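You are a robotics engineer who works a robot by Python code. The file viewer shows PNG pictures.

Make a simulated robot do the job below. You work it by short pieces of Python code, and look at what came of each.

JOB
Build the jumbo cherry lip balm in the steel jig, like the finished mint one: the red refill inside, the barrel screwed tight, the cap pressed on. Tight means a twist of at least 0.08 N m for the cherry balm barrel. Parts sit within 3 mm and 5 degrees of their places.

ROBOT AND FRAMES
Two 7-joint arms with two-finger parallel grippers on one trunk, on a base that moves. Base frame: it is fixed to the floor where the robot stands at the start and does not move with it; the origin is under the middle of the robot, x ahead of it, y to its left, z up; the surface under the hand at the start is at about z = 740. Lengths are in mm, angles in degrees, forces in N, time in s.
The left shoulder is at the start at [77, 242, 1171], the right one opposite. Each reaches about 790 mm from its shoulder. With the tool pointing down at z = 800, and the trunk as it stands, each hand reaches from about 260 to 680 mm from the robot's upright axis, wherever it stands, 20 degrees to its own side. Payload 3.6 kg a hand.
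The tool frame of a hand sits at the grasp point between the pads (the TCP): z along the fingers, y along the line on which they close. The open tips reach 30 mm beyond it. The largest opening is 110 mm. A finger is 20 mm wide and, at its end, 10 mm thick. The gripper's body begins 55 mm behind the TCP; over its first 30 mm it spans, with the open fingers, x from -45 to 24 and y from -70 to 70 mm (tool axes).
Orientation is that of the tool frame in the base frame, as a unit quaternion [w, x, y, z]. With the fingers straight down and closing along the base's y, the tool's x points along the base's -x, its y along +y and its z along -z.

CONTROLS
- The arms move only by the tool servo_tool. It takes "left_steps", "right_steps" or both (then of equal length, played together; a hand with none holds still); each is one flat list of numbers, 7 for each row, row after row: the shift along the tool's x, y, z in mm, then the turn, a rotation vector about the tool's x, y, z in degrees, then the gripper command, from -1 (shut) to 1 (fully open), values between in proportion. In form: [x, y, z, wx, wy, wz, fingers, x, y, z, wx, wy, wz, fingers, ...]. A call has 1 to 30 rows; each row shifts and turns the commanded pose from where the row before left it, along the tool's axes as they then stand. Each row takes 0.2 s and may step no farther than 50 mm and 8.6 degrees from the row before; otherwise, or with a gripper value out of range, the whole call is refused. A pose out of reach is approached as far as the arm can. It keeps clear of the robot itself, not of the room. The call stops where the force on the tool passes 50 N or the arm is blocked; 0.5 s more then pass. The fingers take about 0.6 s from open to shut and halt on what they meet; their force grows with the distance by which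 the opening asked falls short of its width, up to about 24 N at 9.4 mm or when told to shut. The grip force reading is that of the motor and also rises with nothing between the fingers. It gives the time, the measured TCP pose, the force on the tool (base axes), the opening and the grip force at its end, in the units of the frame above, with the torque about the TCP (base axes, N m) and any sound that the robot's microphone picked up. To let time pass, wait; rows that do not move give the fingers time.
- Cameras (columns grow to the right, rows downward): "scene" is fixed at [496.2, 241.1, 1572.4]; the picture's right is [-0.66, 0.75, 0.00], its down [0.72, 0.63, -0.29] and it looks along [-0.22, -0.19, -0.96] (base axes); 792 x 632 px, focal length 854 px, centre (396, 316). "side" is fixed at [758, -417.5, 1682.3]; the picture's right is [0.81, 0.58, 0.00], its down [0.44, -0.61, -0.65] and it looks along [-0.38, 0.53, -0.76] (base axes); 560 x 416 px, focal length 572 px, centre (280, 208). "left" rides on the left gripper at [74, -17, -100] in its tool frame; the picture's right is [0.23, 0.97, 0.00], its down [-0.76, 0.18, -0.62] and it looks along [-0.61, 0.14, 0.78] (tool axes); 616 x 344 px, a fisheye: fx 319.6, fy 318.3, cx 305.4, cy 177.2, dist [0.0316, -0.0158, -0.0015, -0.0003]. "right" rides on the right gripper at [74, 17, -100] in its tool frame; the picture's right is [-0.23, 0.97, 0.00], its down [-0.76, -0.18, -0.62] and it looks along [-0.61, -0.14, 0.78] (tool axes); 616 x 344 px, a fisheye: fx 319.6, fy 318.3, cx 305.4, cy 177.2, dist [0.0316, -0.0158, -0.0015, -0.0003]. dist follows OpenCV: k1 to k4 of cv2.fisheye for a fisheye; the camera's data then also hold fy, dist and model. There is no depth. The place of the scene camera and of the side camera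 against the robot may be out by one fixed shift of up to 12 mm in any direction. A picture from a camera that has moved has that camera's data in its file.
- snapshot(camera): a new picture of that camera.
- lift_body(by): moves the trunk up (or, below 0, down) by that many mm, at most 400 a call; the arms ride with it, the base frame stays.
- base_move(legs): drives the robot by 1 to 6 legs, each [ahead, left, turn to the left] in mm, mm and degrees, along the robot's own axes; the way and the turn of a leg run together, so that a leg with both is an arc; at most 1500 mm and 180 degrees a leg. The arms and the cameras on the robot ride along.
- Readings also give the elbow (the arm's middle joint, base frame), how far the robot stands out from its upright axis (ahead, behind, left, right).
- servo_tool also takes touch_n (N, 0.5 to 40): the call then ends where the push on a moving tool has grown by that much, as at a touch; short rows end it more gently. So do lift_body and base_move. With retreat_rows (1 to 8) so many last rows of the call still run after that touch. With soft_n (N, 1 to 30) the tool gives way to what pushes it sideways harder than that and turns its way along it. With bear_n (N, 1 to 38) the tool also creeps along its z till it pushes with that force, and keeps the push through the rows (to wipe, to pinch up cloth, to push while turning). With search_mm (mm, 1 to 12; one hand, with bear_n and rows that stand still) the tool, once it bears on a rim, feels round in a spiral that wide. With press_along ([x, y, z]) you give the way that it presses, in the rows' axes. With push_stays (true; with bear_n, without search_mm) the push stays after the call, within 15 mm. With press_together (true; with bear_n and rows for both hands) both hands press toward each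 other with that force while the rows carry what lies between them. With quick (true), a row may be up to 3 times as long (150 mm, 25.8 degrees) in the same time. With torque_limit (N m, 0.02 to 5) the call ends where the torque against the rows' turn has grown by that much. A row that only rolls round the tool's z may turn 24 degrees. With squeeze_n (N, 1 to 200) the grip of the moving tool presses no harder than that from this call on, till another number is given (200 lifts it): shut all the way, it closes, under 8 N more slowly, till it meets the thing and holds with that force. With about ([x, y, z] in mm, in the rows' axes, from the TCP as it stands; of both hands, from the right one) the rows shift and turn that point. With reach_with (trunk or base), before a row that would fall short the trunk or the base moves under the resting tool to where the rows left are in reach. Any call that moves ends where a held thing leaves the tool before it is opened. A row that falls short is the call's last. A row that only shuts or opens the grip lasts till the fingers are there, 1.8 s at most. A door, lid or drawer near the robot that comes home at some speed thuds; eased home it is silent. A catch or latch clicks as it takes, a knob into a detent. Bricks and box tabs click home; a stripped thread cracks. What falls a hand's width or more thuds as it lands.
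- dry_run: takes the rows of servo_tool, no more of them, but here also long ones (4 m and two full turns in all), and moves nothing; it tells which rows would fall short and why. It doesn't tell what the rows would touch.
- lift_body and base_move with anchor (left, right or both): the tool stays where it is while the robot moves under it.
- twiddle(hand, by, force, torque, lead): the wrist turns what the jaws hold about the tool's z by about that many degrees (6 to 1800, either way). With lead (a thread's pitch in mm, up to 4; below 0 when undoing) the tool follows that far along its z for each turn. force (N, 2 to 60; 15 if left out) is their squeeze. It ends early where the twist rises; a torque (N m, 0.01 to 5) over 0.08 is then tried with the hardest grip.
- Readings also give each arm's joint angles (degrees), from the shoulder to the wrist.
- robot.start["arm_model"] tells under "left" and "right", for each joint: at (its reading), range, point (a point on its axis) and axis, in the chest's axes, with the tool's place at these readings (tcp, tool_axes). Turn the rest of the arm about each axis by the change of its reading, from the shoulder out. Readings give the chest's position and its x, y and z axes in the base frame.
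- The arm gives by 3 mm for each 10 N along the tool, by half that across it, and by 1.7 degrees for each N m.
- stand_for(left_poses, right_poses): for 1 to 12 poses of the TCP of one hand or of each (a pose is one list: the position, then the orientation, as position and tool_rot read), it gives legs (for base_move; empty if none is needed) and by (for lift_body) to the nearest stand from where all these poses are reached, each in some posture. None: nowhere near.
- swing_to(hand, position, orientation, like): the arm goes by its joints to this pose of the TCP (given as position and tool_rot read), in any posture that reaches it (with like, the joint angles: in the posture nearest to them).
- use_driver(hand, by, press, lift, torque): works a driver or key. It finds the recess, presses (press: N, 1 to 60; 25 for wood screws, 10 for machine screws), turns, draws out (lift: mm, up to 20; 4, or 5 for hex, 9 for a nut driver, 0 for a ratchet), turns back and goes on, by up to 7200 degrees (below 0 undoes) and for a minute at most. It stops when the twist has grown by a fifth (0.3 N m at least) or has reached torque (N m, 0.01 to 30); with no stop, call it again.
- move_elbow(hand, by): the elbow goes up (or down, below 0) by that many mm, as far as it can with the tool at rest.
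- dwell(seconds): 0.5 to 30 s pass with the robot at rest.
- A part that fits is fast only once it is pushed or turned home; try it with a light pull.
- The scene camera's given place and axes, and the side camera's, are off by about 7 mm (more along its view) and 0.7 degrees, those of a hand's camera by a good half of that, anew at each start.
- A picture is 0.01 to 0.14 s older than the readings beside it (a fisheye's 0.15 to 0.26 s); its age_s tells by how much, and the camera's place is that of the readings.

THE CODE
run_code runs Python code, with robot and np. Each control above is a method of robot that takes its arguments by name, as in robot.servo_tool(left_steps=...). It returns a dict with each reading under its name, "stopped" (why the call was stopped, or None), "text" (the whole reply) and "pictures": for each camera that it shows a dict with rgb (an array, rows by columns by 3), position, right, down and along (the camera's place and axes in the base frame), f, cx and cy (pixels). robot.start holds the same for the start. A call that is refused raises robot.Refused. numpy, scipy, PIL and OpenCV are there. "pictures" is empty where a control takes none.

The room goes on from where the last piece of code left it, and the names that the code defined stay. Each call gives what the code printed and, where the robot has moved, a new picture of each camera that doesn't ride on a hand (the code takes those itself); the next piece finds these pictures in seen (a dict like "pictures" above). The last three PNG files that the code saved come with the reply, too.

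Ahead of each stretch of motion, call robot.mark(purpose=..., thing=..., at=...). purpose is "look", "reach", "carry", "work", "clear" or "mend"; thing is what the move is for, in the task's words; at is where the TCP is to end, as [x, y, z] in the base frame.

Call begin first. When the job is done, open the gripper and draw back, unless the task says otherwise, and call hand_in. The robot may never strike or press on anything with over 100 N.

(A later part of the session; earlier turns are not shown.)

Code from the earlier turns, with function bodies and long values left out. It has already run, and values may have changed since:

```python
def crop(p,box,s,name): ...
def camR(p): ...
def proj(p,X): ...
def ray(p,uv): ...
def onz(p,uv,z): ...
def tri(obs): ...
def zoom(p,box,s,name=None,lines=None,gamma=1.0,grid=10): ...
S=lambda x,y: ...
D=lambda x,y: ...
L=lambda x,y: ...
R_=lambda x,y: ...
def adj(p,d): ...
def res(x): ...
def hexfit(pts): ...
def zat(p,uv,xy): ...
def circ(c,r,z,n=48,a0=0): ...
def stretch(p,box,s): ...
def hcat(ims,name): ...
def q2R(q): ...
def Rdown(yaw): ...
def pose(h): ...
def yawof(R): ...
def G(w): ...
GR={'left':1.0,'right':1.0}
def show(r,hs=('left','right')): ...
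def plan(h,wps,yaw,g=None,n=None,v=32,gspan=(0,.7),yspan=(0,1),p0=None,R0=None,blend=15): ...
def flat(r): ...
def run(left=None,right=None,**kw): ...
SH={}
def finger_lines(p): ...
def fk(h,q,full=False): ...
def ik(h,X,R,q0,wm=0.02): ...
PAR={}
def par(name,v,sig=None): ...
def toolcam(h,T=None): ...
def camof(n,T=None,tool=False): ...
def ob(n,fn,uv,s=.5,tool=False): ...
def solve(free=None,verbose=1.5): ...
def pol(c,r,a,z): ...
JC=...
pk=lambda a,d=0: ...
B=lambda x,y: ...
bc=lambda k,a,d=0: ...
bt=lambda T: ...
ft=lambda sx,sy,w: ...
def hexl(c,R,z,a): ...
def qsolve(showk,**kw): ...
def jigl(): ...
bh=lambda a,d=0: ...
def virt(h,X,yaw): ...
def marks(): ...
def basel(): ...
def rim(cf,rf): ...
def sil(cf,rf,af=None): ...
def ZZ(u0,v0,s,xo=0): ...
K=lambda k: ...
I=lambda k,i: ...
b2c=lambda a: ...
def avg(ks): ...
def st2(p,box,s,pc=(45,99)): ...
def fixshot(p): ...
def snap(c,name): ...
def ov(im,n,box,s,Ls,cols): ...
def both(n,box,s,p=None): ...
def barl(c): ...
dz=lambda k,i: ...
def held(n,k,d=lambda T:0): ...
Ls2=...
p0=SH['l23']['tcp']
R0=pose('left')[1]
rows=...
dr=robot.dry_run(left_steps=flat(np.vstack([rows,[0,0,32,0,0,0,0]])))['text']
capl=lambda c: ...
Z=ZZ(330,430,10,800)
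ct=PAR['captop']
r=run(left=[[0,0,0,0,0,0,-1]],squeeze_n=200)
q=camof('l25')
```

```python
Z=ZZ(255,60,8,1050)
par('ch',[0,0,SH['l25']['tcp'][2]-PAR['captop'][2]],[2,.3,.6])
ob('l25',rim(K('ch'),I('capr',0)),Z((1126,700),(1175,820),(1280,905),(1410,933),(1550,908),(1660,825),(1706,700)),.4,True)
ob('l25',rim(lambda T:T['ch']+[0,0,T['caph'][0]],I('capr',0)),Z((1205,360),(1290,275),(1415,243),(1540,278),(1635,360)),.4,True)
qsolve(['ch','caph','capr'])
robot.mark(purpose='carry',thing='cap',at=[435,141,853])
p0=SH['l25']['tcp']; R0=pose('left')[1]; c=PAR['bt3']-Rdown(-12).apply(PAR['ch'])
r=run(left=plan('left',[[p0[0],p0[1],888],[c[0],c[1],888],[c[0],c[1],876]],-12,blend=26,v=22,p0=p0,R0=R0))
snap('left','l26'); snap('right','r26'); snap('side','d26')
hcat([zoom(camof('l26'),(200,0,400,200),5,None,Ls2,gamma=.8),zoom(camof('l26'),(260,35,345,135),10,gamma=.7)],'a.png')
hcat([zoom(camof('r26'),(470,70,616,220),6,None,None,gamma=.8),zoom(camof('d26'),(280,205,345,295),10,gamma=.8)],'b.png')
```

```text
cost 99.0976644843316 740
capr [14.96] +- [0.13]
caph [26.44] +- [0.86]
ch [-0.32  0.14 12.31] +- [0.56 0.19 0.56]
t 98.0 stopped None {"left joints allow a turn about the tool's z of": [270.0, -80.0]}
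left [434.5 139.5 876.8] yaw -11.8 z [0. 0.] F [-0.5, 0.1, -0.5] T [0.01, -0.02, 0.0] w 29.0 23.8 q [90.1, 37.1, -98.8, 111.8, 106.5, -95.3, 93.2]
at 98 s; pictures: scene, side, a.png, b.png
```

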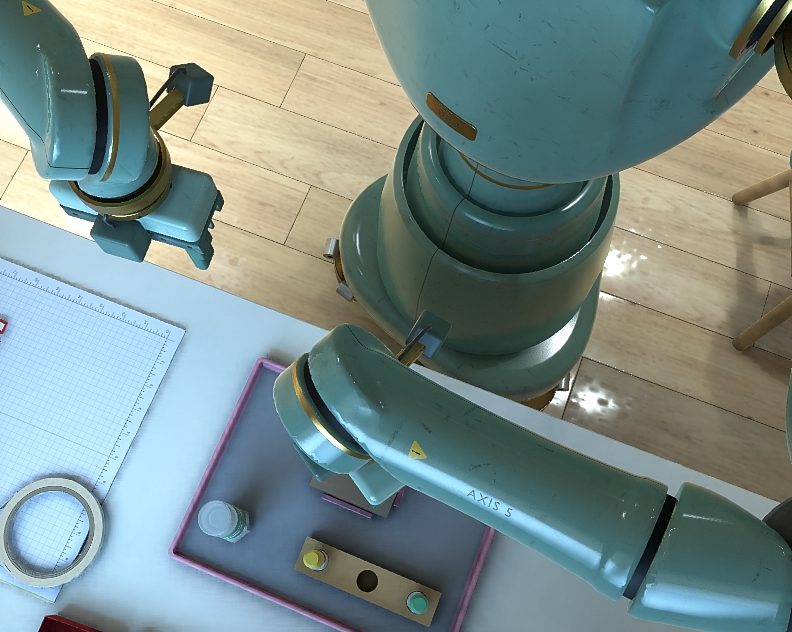

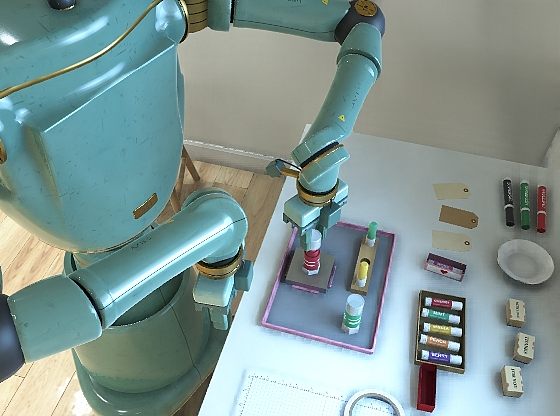

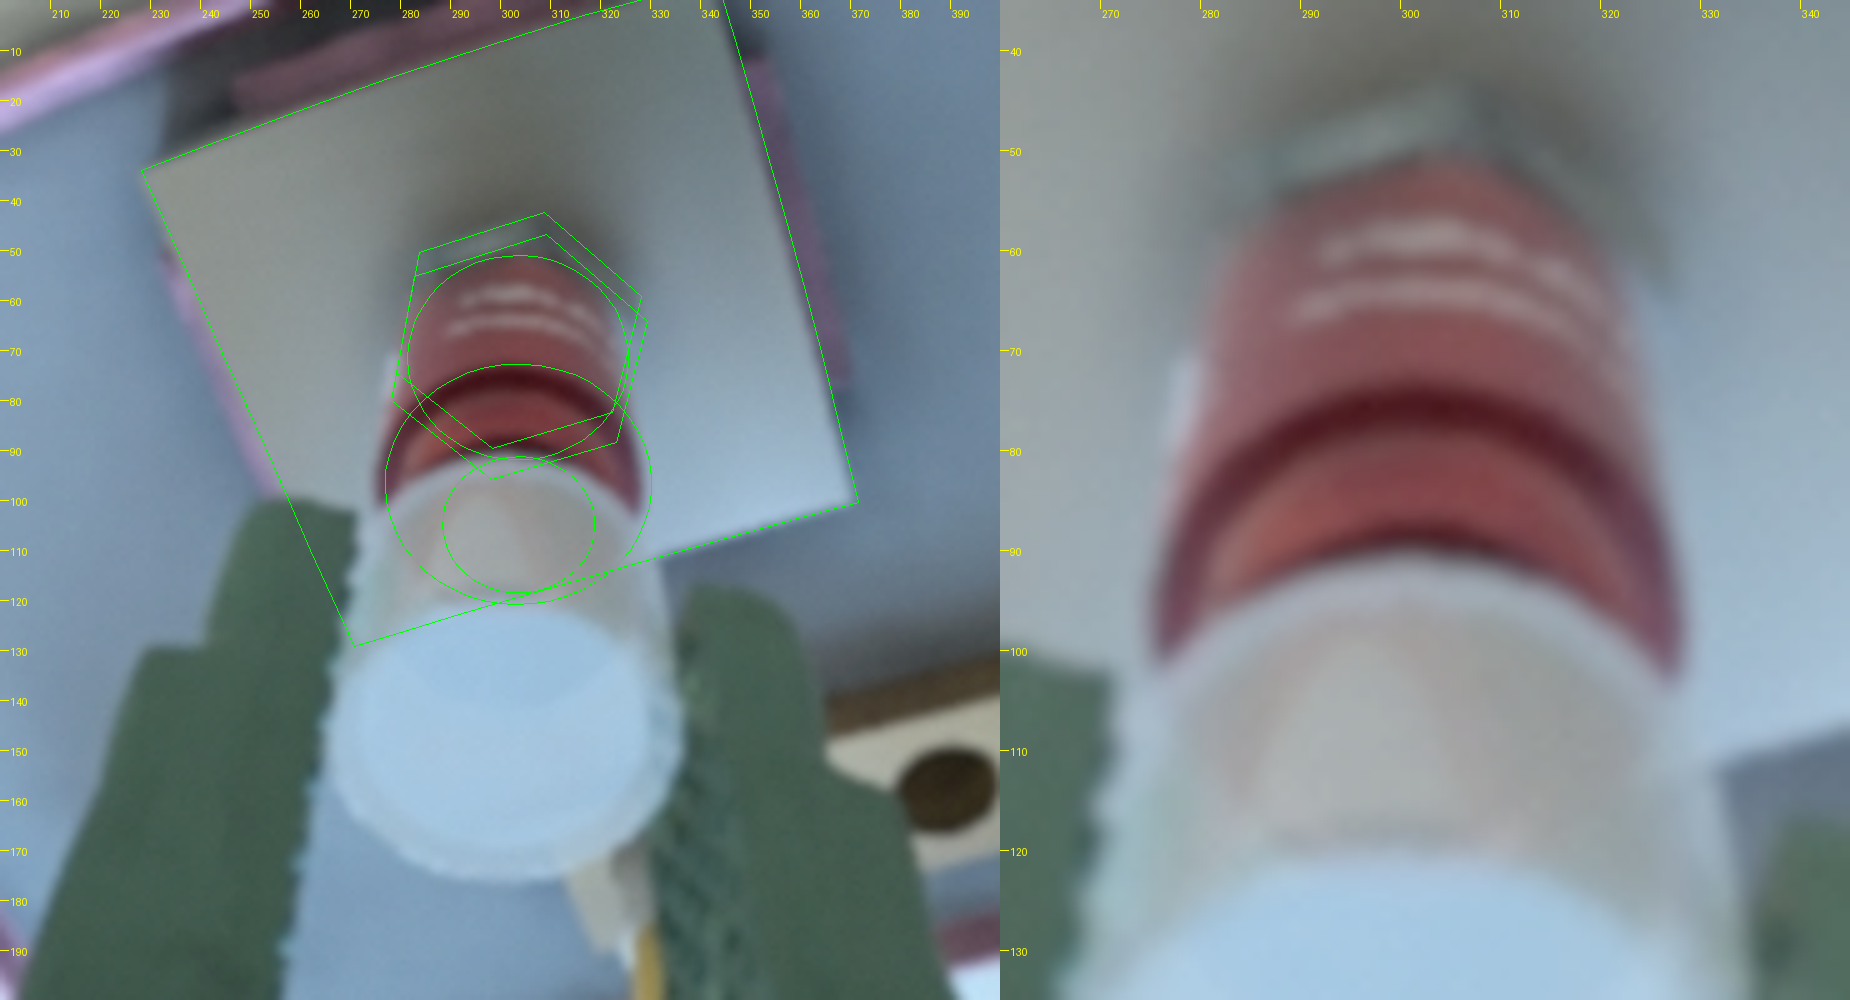

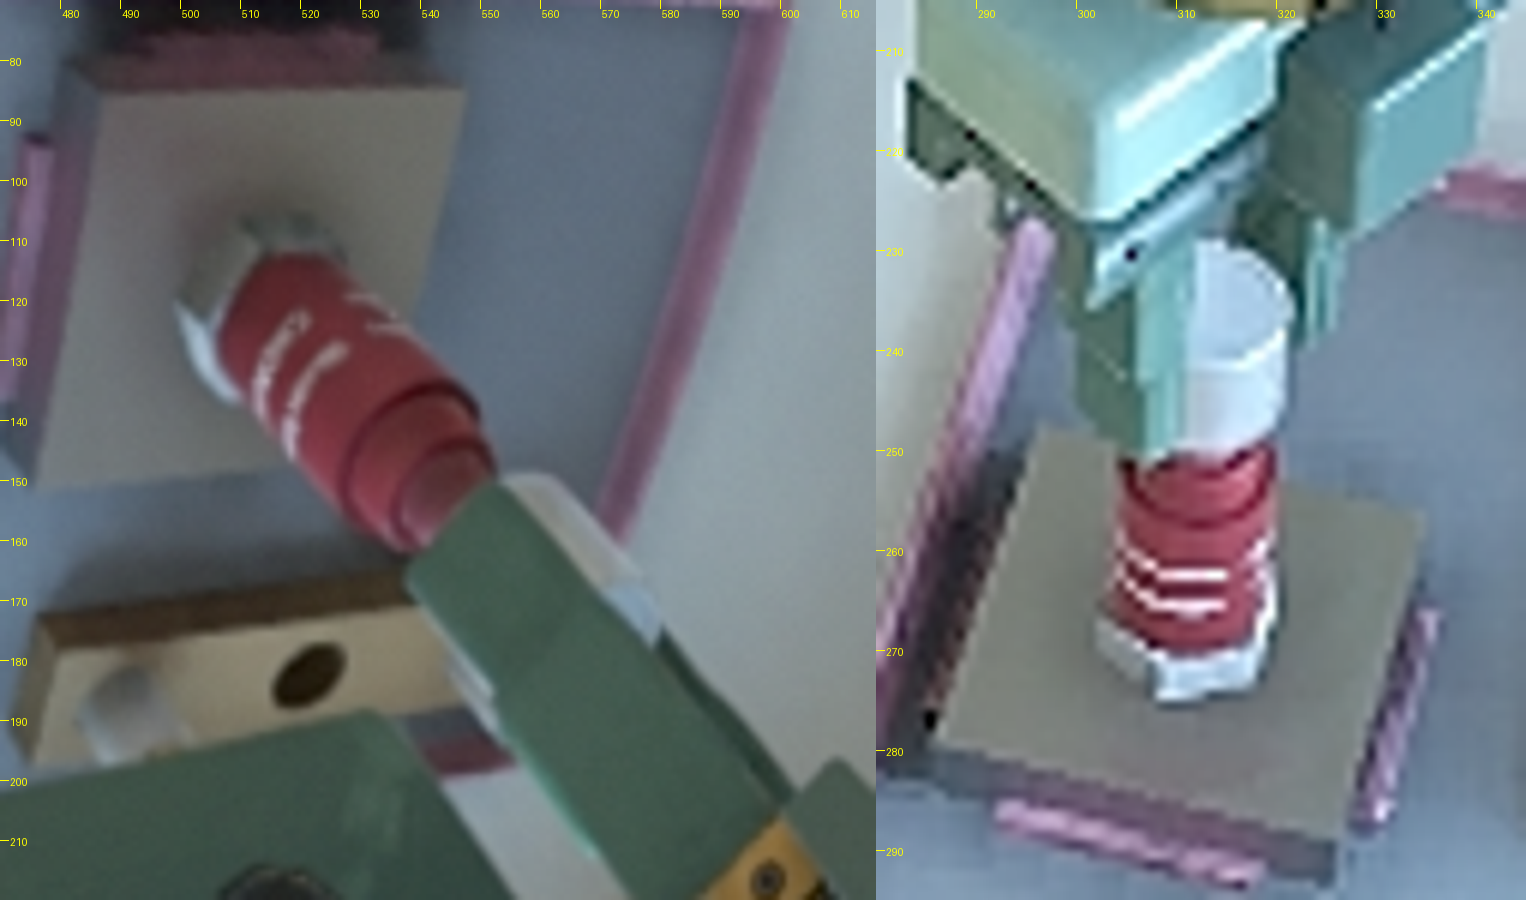

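```python
Z=ZZ(260,35,10,1000);Y=ZZ(200,0,5)
for k,u in dict(jigA=(138,171),jigC=(858,500)).items(): ob('l26',JC[k],Y(u),.6)
ob('l26',rim(dz('bt3',1),I('bar',0)),Z((1148,620),(1190,500),(1280,412),(1410,378),(1540,405),(1640,490),(1688,620)),.4)
ob('l26',rim(dz('bt3',2),I('bar',0)),Z((1240,255),(1320,185),(1430,160),(1530,188),(1600,245)),.6)
Z=ZZ(470,70,6)
ob('r26',sil(held('l26','ch'),I('capr',0)),Z((565,490),(610,538),(645,578)),.5)
ob('r26',sil(K('bt3'),I('bar',0)),Z((340,270),(410,335),(455,378),(255,420),(335,510)),.5)
Z=ZZ(470,70,7)
for k,u in dict(jigA=(113,110),jigB=(543,103),jigD=(38,570)).items(): ob('r26',JC[k],Z(u),.7)
qsolve(['ch','bt3','b2','d_l26','bar'])
q=camof('l26'); cb=held('l26','ch',I('caph',0))(PAR); d=PAR['bt3']-cb; print(q['tcp'],cb,d)
assert np.linalg.norm(d[:2])<2
p0=q['tcp']; dxy=np.r_[d[:2],0]; zhome=p0[2]+d[2]-PAR['bar'][1]; print('home',zhome)
r=run(left=plan('left',[p0+dxy+[0,0,-3],np.r_[(p0+dxy)[:2],zhome-1]],-11.8,n=10,blend=1,p0=p0,R0=q['R']),touch_n=4)
snap('left','l27'); snap('right','r27'); print(SH['l27']['tcp'])
hcat([zoom(camof('l27'),(200,0,400,200),5,None,jigl()[1:],gamma=.8),zoom(camof('r27'),(490,100,570,180),10,gamma=.7)],'a.png')
```

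```text
cost 104.08126747949541 782
b2 [435.14 141.06 780.11] +- [0.35 0.3  0.86]
bar [14.84  9.61 51.95 12.  ] +- [0.1  0.33 0.36 0.5 ]
bt3 [435.11 140.45 823.67] +- [0.36 0.3  0.87]
ch [ 0.28  0.07 12.08] +- [0.44 0.18 0.58]
d_l26 [-0.11  0.36  0.14 -0.   -0.01 -0.02] +- [0.34 0.33 0.58 0.09 0.09 0.1 ]
[435.04 140.05 876.69] [434.79 140.17 838.81] [  0.32   0.28 -15.14]
home 851.935504581344
t 100.6 stopped stopped in row 10 (left hand): the force on the tool changed by as much as was asked; the commanded pose now lies on the row's line, as far along as the tool got {"left joints allow a turn about the tool's z of": [270.0, -80.0], 'stopped in row 10 (left hand)': "the force on the tool changed by as much as was asked; the commanded pose now lies on the row's line, as far along as the tool got"}
left [434.2 140.8 854.9] yaw -11.8 z [0. 0.] F [0.1, -0.1, 2.2] T [-0.01, -0.04, -0.01] w 29.0 23.9 q [87.2, 36.8, -99.3, 110.1, 102.9, -93.3, 91.7]
[434.51 140.64 854.15]
at 101 s; pictures: scene, side, a.png
```

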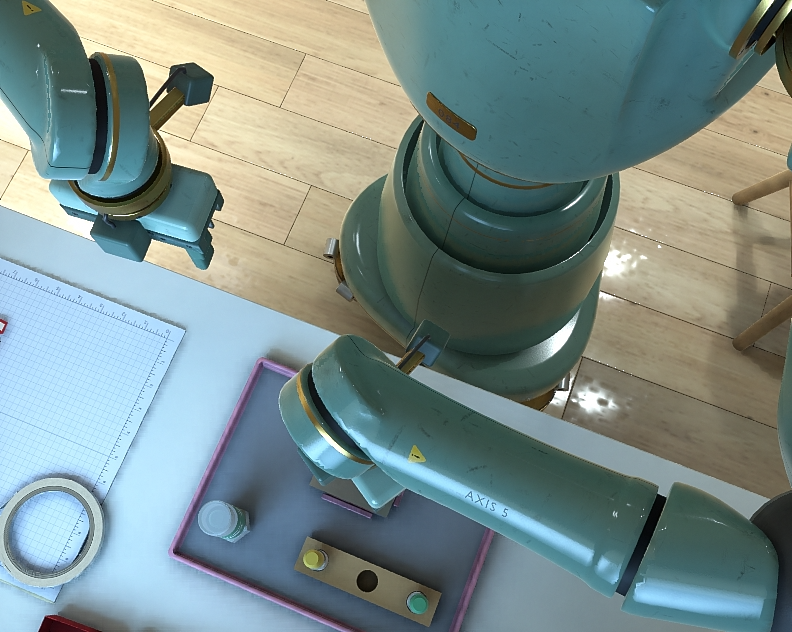

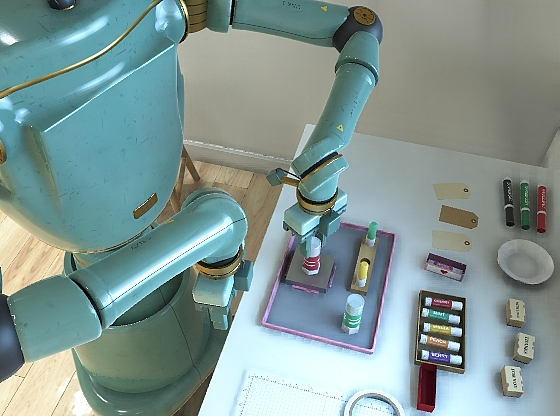

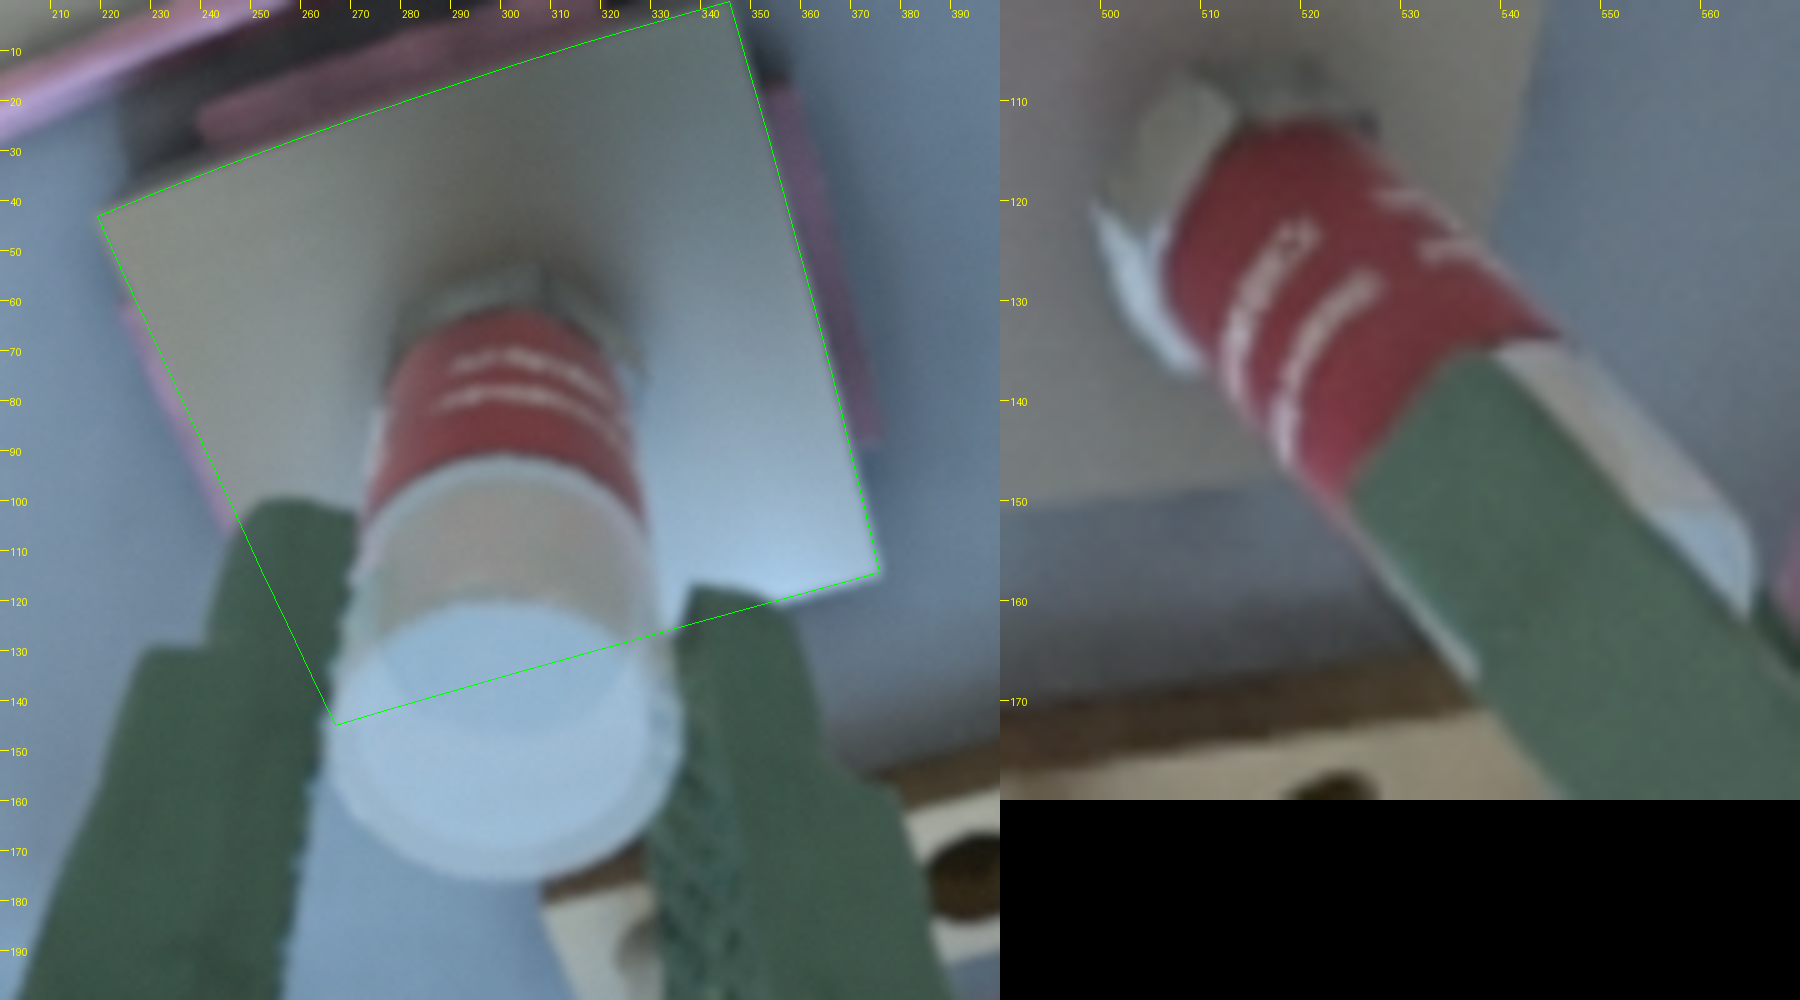

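```python
robot.mark(purpose='work',thing='cap',at=[435,140.6,852])
r=run(left=[[0,0,0,0,0,0,-1]]*7,bear_n=24); print([l for l in r['text'].splitlines() if not l.startswith(('right','chest'))])
snap('left','l28'); snap('right','r28'); print(SH['l28']['tcp'])
hcat([zoom(camof('l28'),(200,0,400,200),5,None,jigl()[1:],gamma=.8),zoom(camof('r28'),(490,100,570,180),10,gamma=.7)],'a.png')
```

```text
t 102.3 stopped None {'left_mean force': [0.15, 0.82, 16.96], 'right_mean force': [-0.07, 0.01, -0.07], "left joints allow a turn about the tool's z of": [260.0, -80.0], 'heard': 'snap'}
left [434.6 139.3 847.8] yaw -11.8 z [ 0.34 -0.04] F [0.0, 1.7, 20.6] T [0.1, 0.0, 0.02] w 29.5 23.8 q [86.3, 36.3, -99.4, 109.4, 101.6, -92.7, 91.5]
['clock: 102.3', 'left_position: [434.6, 139.3, 847.8]', 'left_tool_rot: [0.003, 0.103, 0.995, 0.0]', 'left_force: [0.0, 1.7, 20.6]', 'left_mean force: [0.15, 0.82, 16.96]', 'left_ft_torque: [0.1, 0.0, 0.02]', 'left_grip_width: 29.5', 'left_grasp_force: 23.8', 'left_joint angles: [86.3, 36.3, -99.4, 109.4, 101.6, -92.7, 91.5]', 'left_elbow: [337.5, 401.2, 1105.0]', "left joints allow a turn about the tool's z of: [260.0, -80.0]", 'trunk travel left (down, up): [-287.0, 476.0]', 'robot x, y, heading: [-2.7, -1.4, -0.0]', 'stands out: [486.0, 311.0, 468.0, 434.0]', 'heard: snap']
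[434.95 139.51 847.83]
at 102 s; pictures: scene, side, a.png
```

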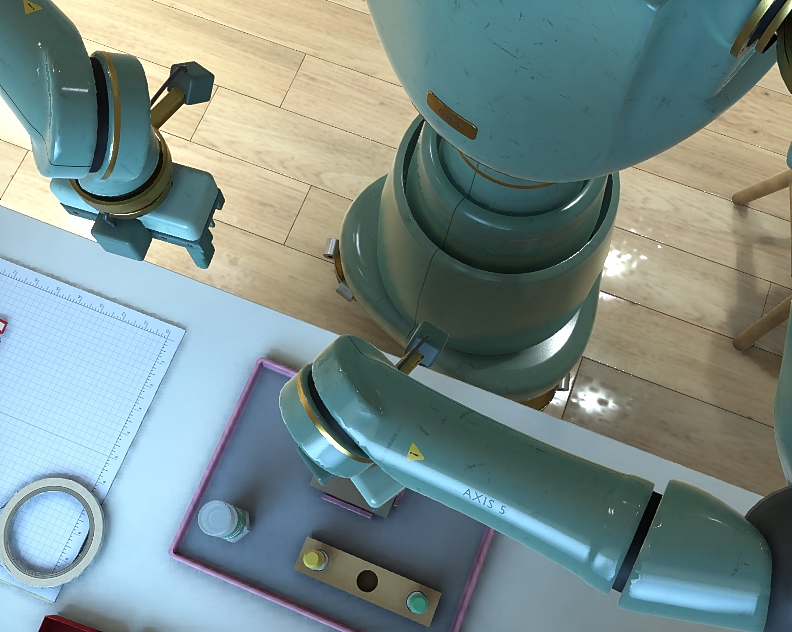

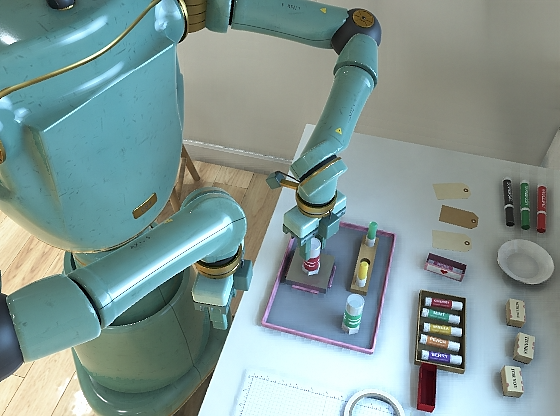

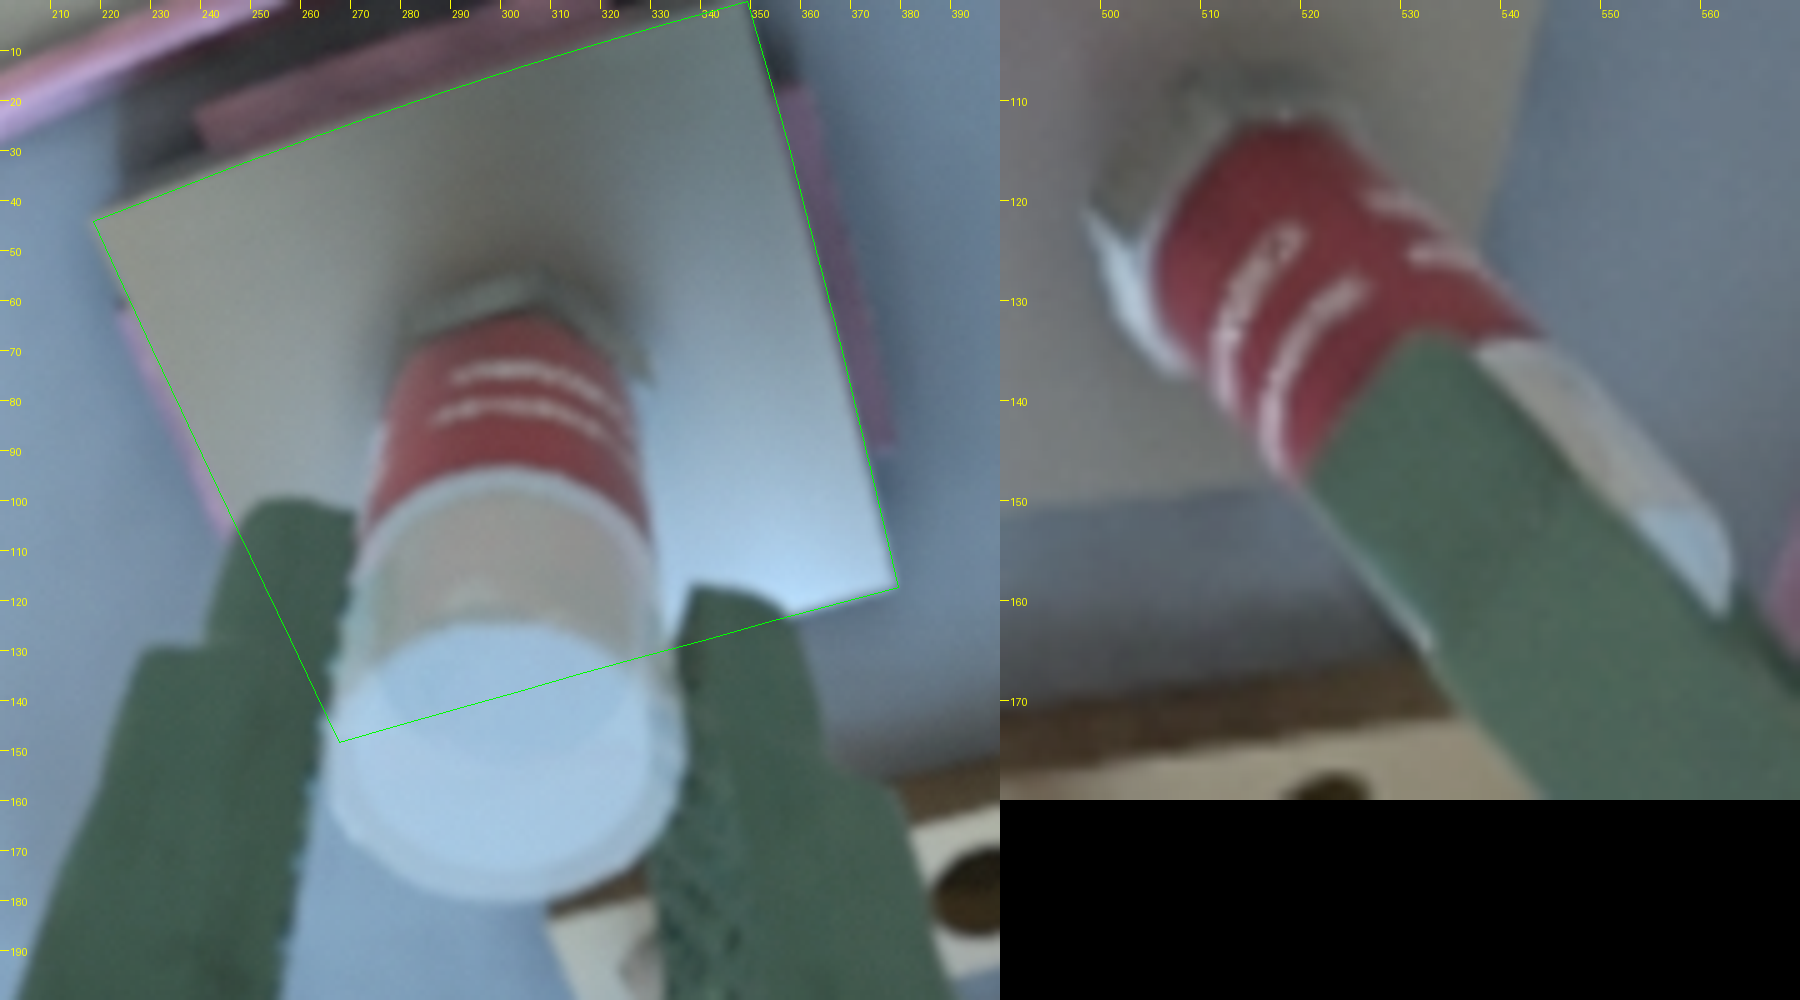

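```python
robot.mark(purpose='work',thing='cap',at=[435,140,852])
r=run(left=[[0,0,-2.5,0,0,0,-1]]*2)
z=snap('left','l29')['tcp'][2]; print(z)
if z<850.8:
    up=852-z+max(0,r['left_force'][2])*.3
    r=run(left=[[0,0,-up/2,0,0,0,-1]]*2)
snap('left','l29'); snap('right','r29'); print(SH['l29']['tcp'])
hcat([zoom(camof(k),(490,100,570,180),10,gamma=.7) for k in('r28','r29')],'a.png')
hcat([zoom(camof(k),(210,20,390,190),5,gamma=.7) for k in('l28','l29')],'b.png')
```

```text
t 102.9 stopped None {"left joints allow a turn about the tool's z of": [270.0, -80.0]}
left [434.5 139.5 848. ] yaw -11.8 z [ 0.33 -0.15] F [1.3, 0.5, 8.7] T [0.05, -0.13, -0.01] w 29.2 23.5 q [86.4, 36.5, -99.4, 109.6, 101.6, -92.7, 91.6]
847.9677097948921
t 103.6 stopped None {"left joints allow a turn about the tool's z of": [270.0, -80.0]}
left [435.5 140.8 850.4] yaw -11.9 z [-0.01 -0.11] F [0.3, -1.0, -1.4] T [-0.06, -0.09, -0.01] w 29.2 24.5 q [86.7, 36.7, -99.4, 110.0, 102.2, -92.9, 91.6]
[435.35 141.27 850.44]
at 104 s; pictures: scene, side, a.png, b.png
```

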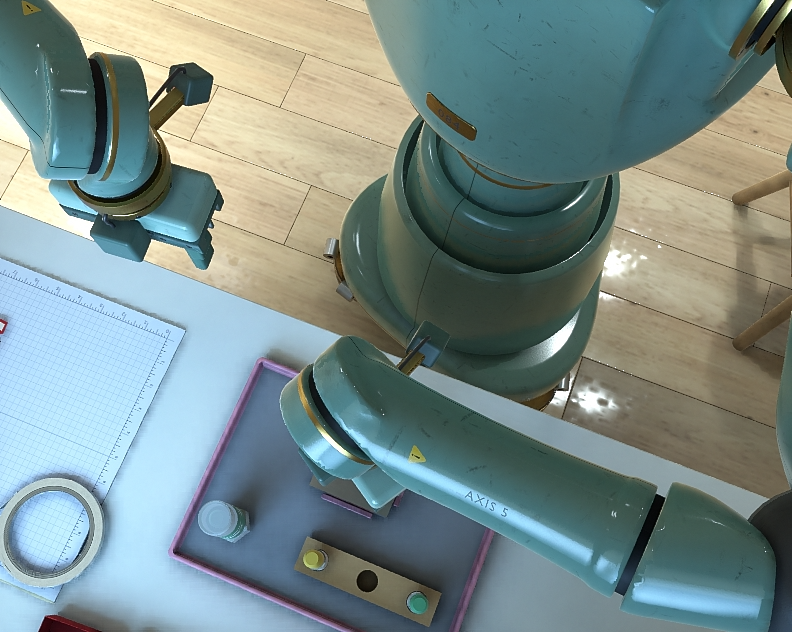

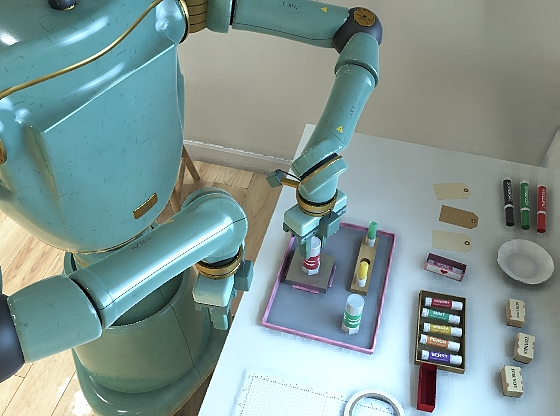

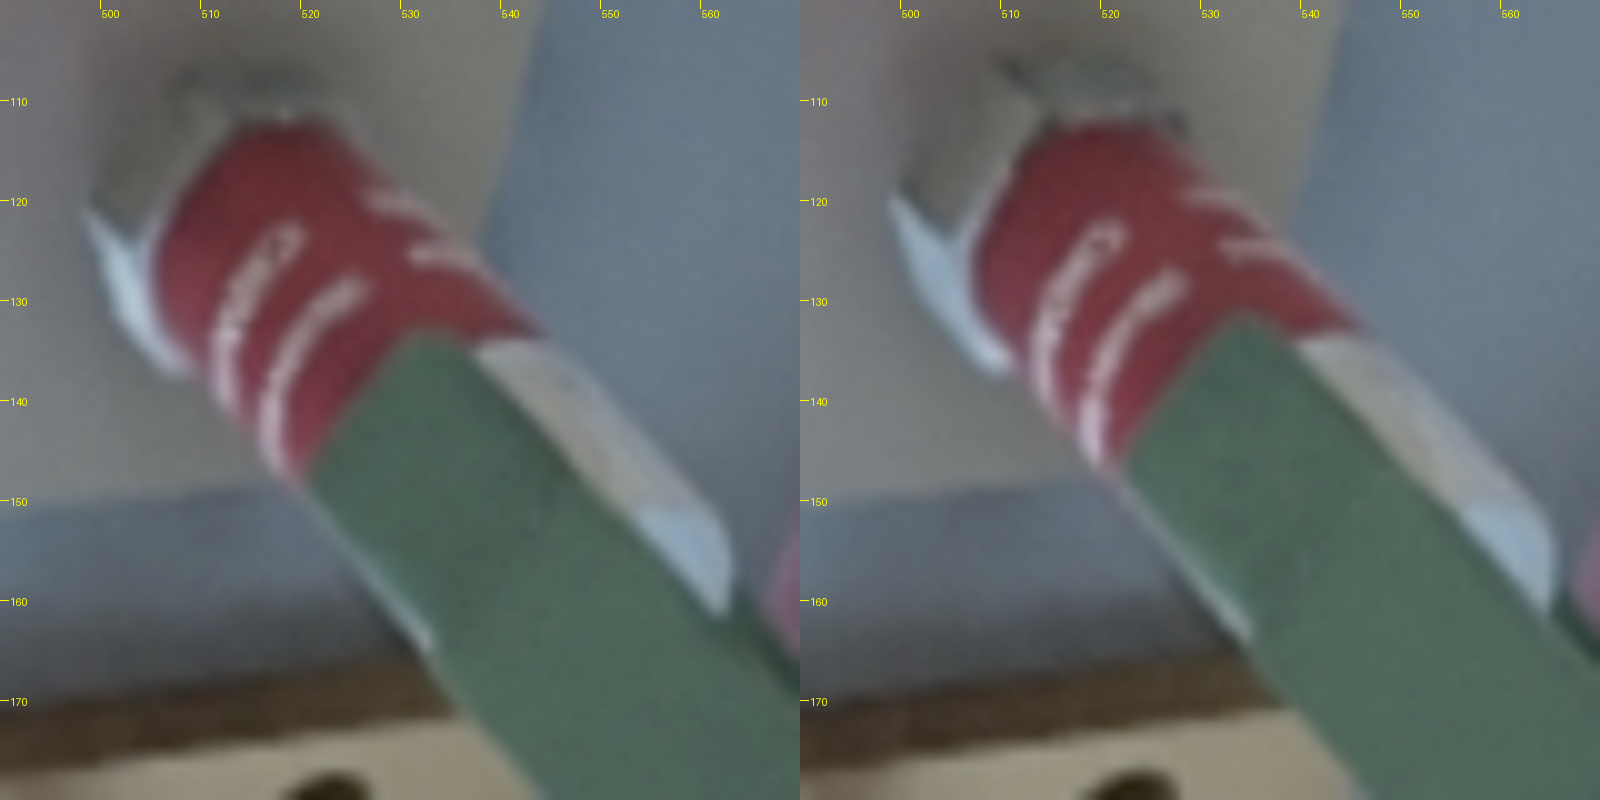

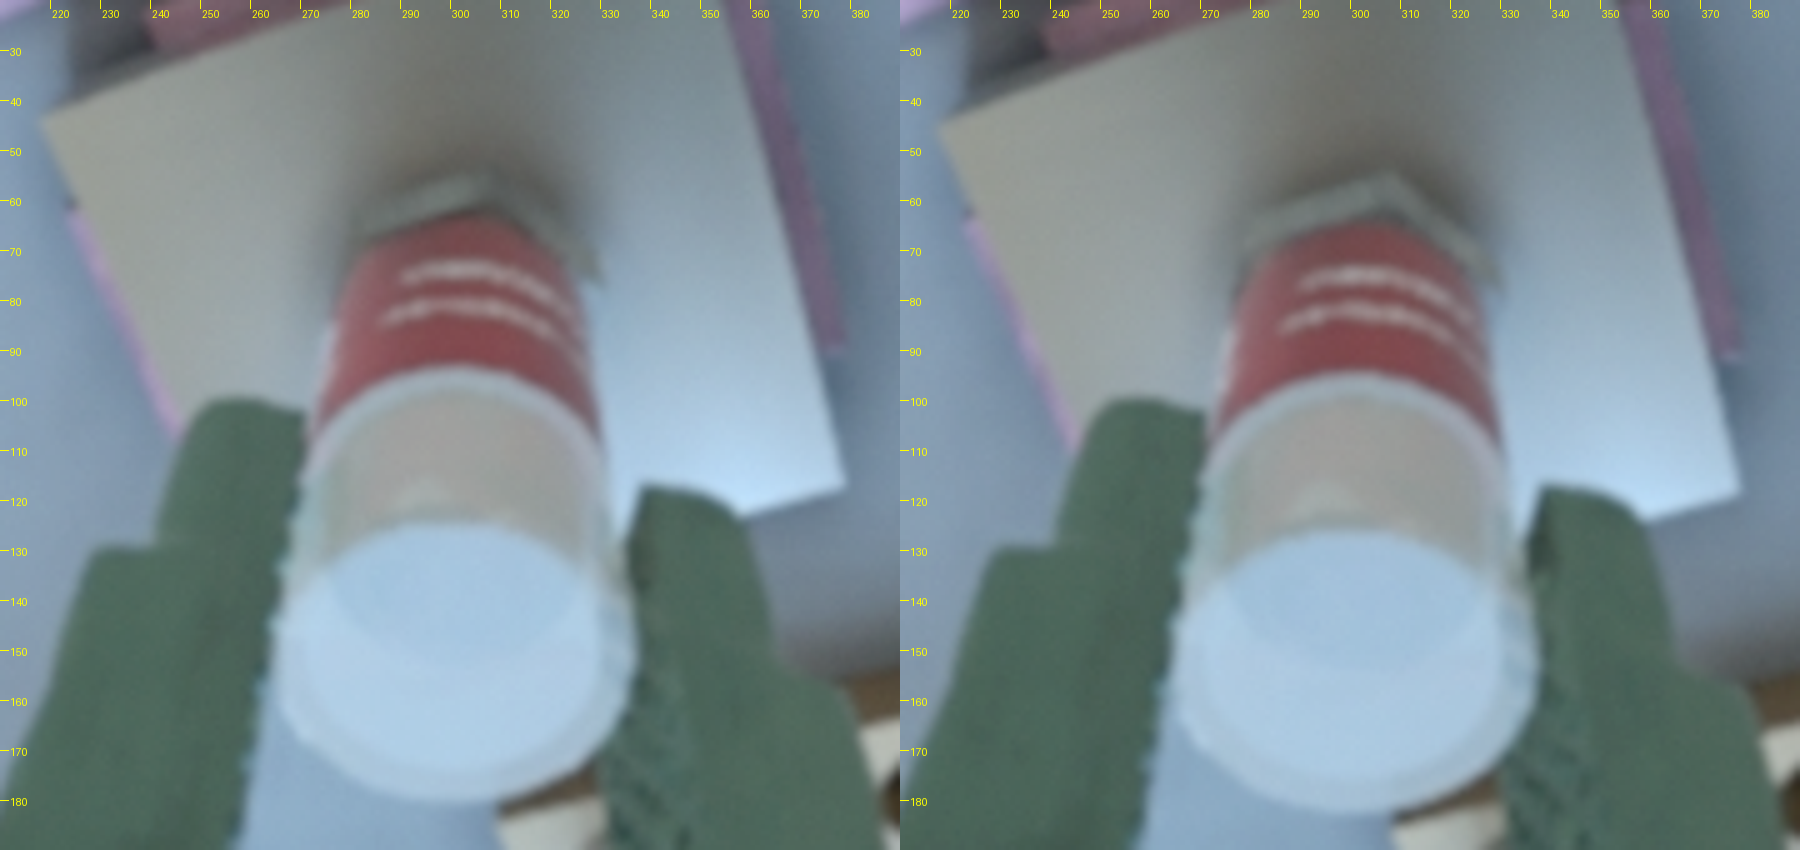

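```python
r=robot.dwell(seconds=.5); show(r,['left'])
snap('left','l30'); snap('right','r30'); print(SH['l30']['tcp'])
hcat([zoom(camof(k),(490,100,570,180),10,gamma=.7) for k in('r29','r30')],'a.png')
hcat([zoom(camof(k),(210,20,390,190),5,gamma=.7) for k in('l29','l30')],'b.png')
```

```text
t 104.1 stopped None {'left_mean force': [0.72, -0.95, -0.95], 'right_mean force': [-0.31, 0.03, -0.24]}
left [435.6 140.8 850.5] yaw -11.9 z [-0.01 -0.11] F [1.0, -0.3, -0.8] T [-0.07, -0.06, -0.02] w 29.2 24.2 q [86.7, 36.7, -99.4, 110.0, 102.2, -92.9, 91.6]
[435.45 141.27 850.49]
at 104 s; pictures: scene, side, a.png, b.png
```

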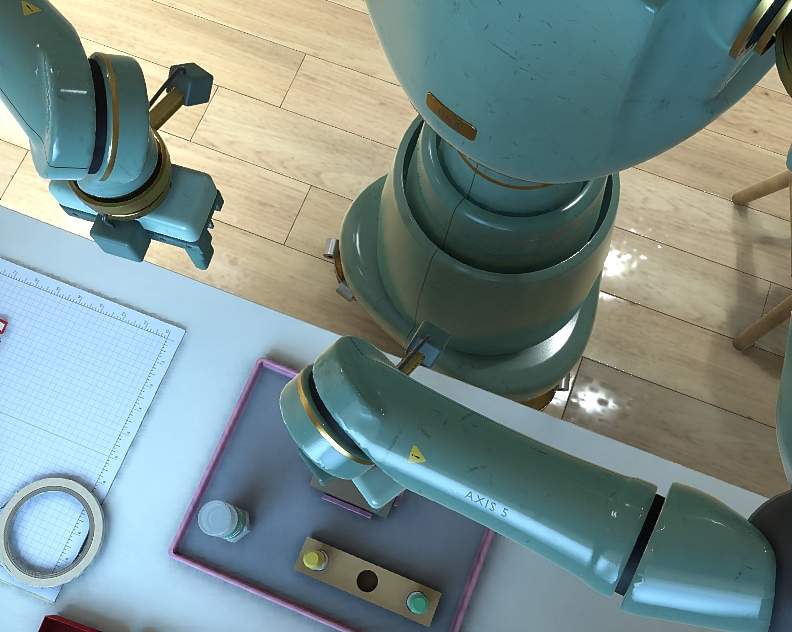

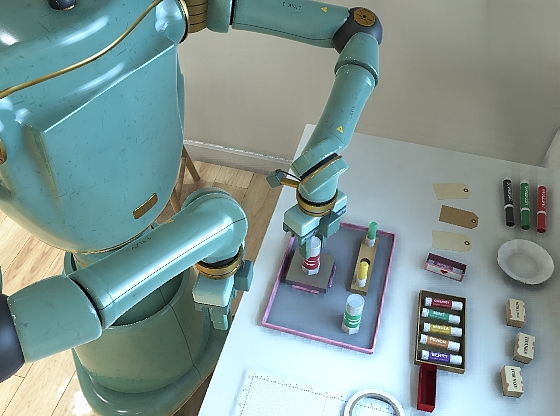

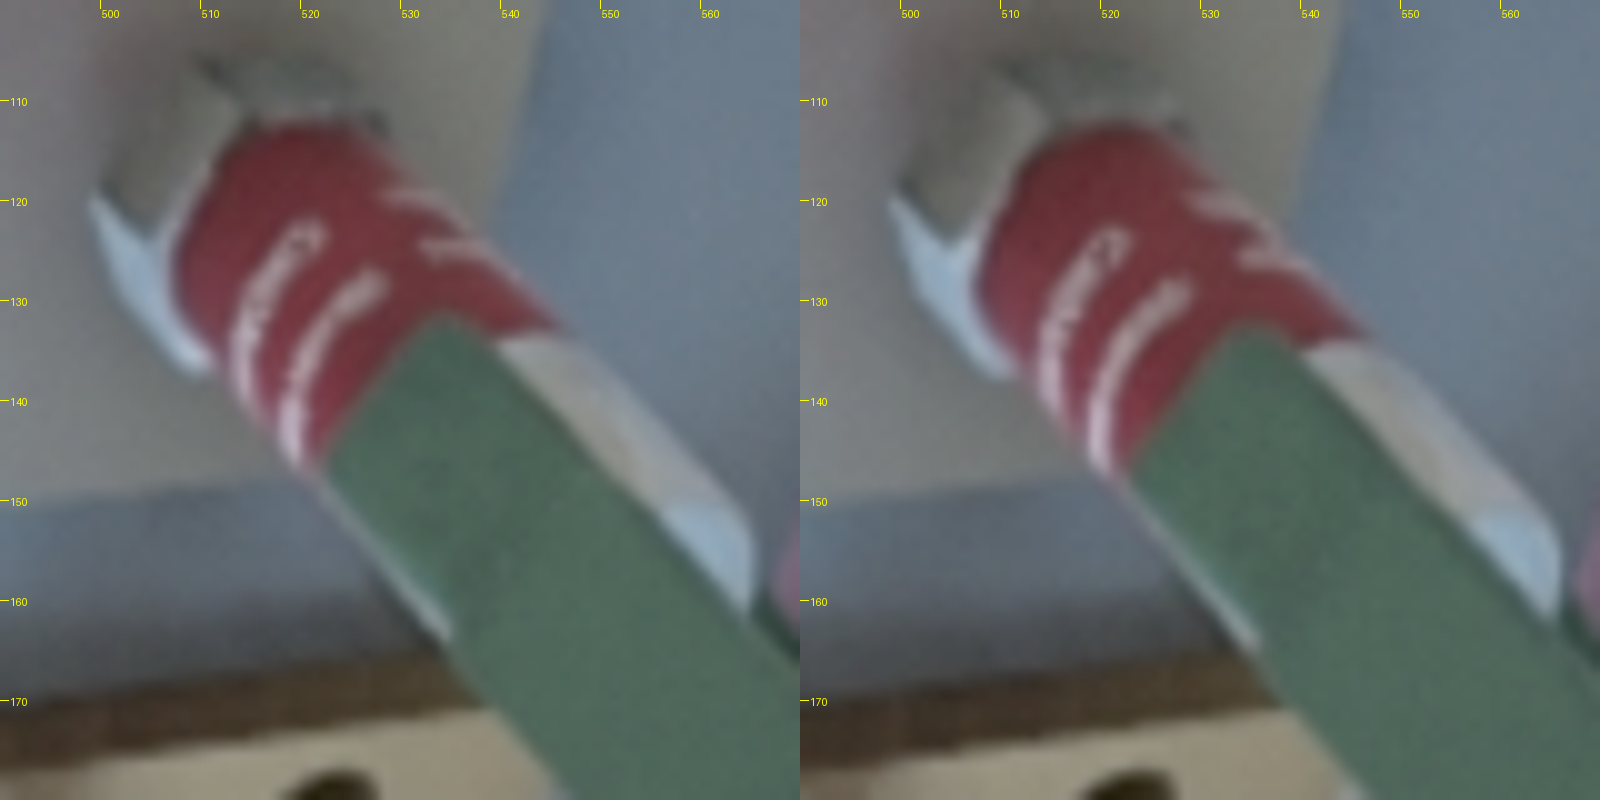

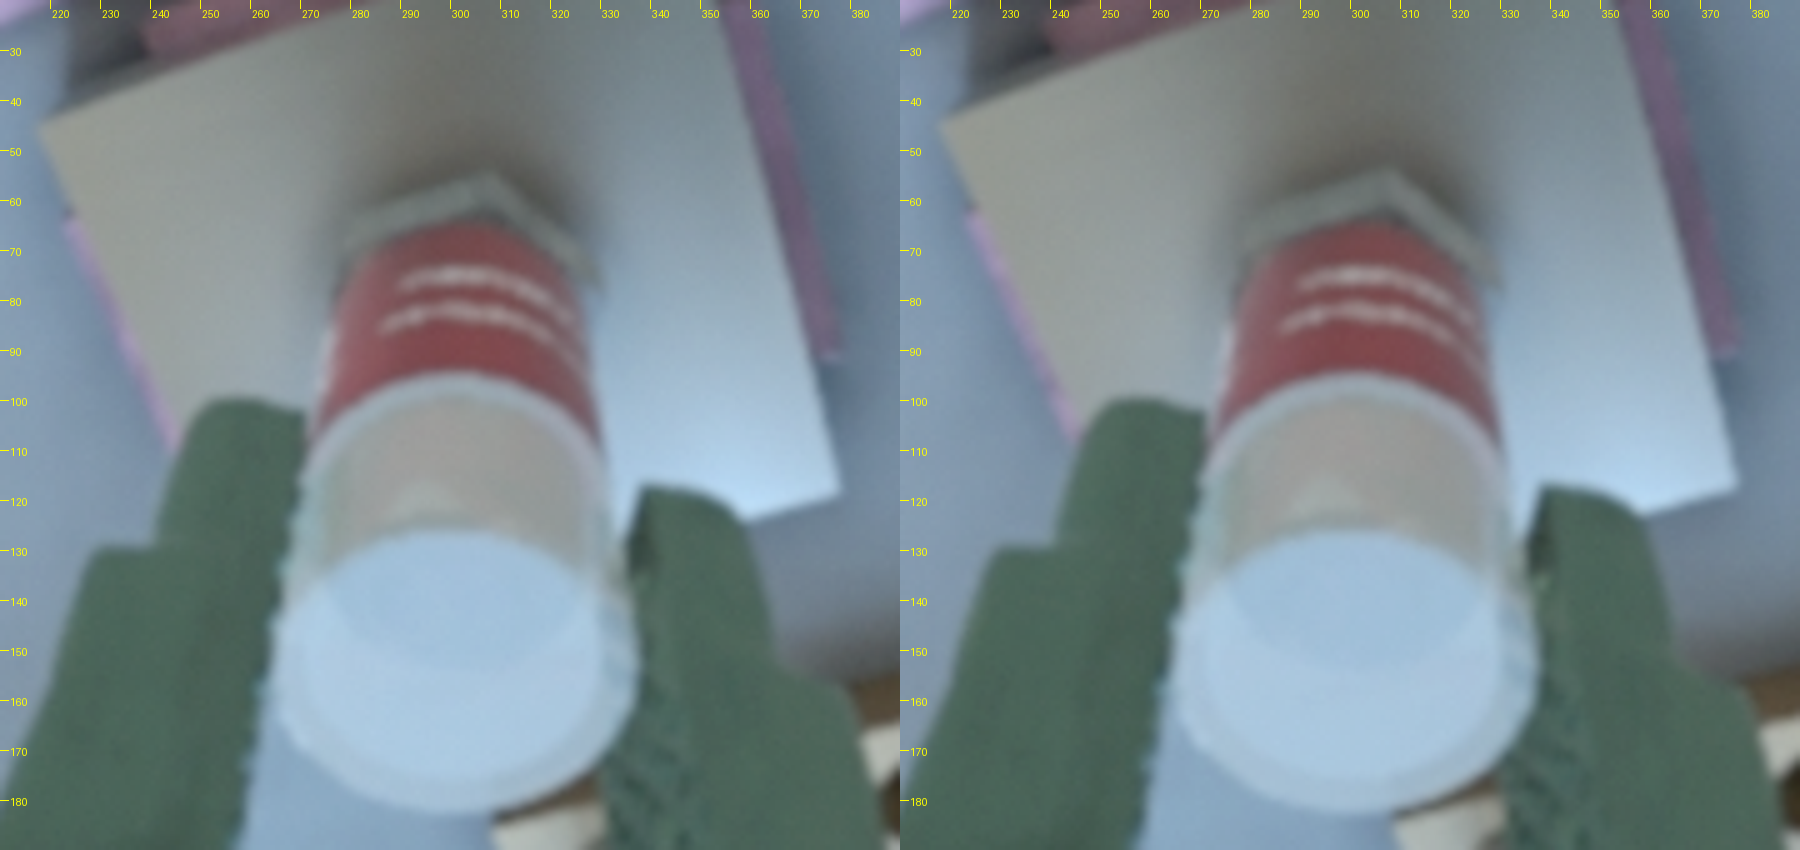

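```python
robot.mark(purpose='carry',thing='cherry lip balm',at=[435,141,847.5])
r=run(left=[[0,0,1.3,0,0,0,-1]]*3,touch_n=3)
robot.mark(purpose='clear',thing='cherry lip balm',at=[410,300,960])
rows=plan('left',[[435.2,141,905],[410,300,960]],-12,blend=25,v=34); rows[:,6]=G(54)
r=run(left=np.vstack([[0,0,0,0,0,0,G(54)],rows]))
snap('left','l31'); snap('right','r31'); snap('scene','s31'); snap('side','d31')
b=PAR['b2']; zt=b[2]-PAR['b1'][5]; H=PAR['minttop'][2]-(PAR['b1'][2]-PAR['b1'][5]); print(zt,H)
Ls3=[circ(b,14.9,zt+H),circ(b,14.9,zt+H-26.3),hexl(b,18,zt,PAR['jig'][3]-30)]+jigl()[1:]
hcat([zoom(camof('r31'),(470,75,580,185),8,None,Ls3,gamma=.7),zoom(camof('d31'),(280,225,375,340),8,None,Ls3+[circ(PAR['minttop'],14.9,PAR['minttop'][2])],gamma=.9)],'a.png')
hcat([zoom(camof('l31'),(40,0,260,200),5,None,Ls3,gamma=.8),zoom(camof('s31'),(330,420,400,495),10,None,Ls3,gamma=.8)],'b.png')
```

```text
t 105.0 stopped None {"left joints allow a turn about the tool's z of": [270.0, -80.0]}
left [433.8 141.6 846.3] yaw -11.9 z [ 0.1  -0.13] F [1.1, -0.9, 2.0] T [-0.09, -0.1, -0.01] w 29.2 24.2 q [86.4, 36.7, -99.4, 109.9, 101.7, -92.6, 91.4]
t 107.9 stopped None {"left joints allow a turn about the tool's z of": [280.0, -100.0]}
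left [410.6 297.2 961.3] yaw -12.1 z [-0.1   0.13] F [0.4, -0.6, 0.5] T [-0.03, 0.01, 0.01] w 54.0 0.0 q [100.7, 67.3, -95.6, 123.0, 121.1, -104.4, 76.6]
770.2464150283611 68.24195268001722
at 108 s; pictures: scene, side, a.png, b.png
```

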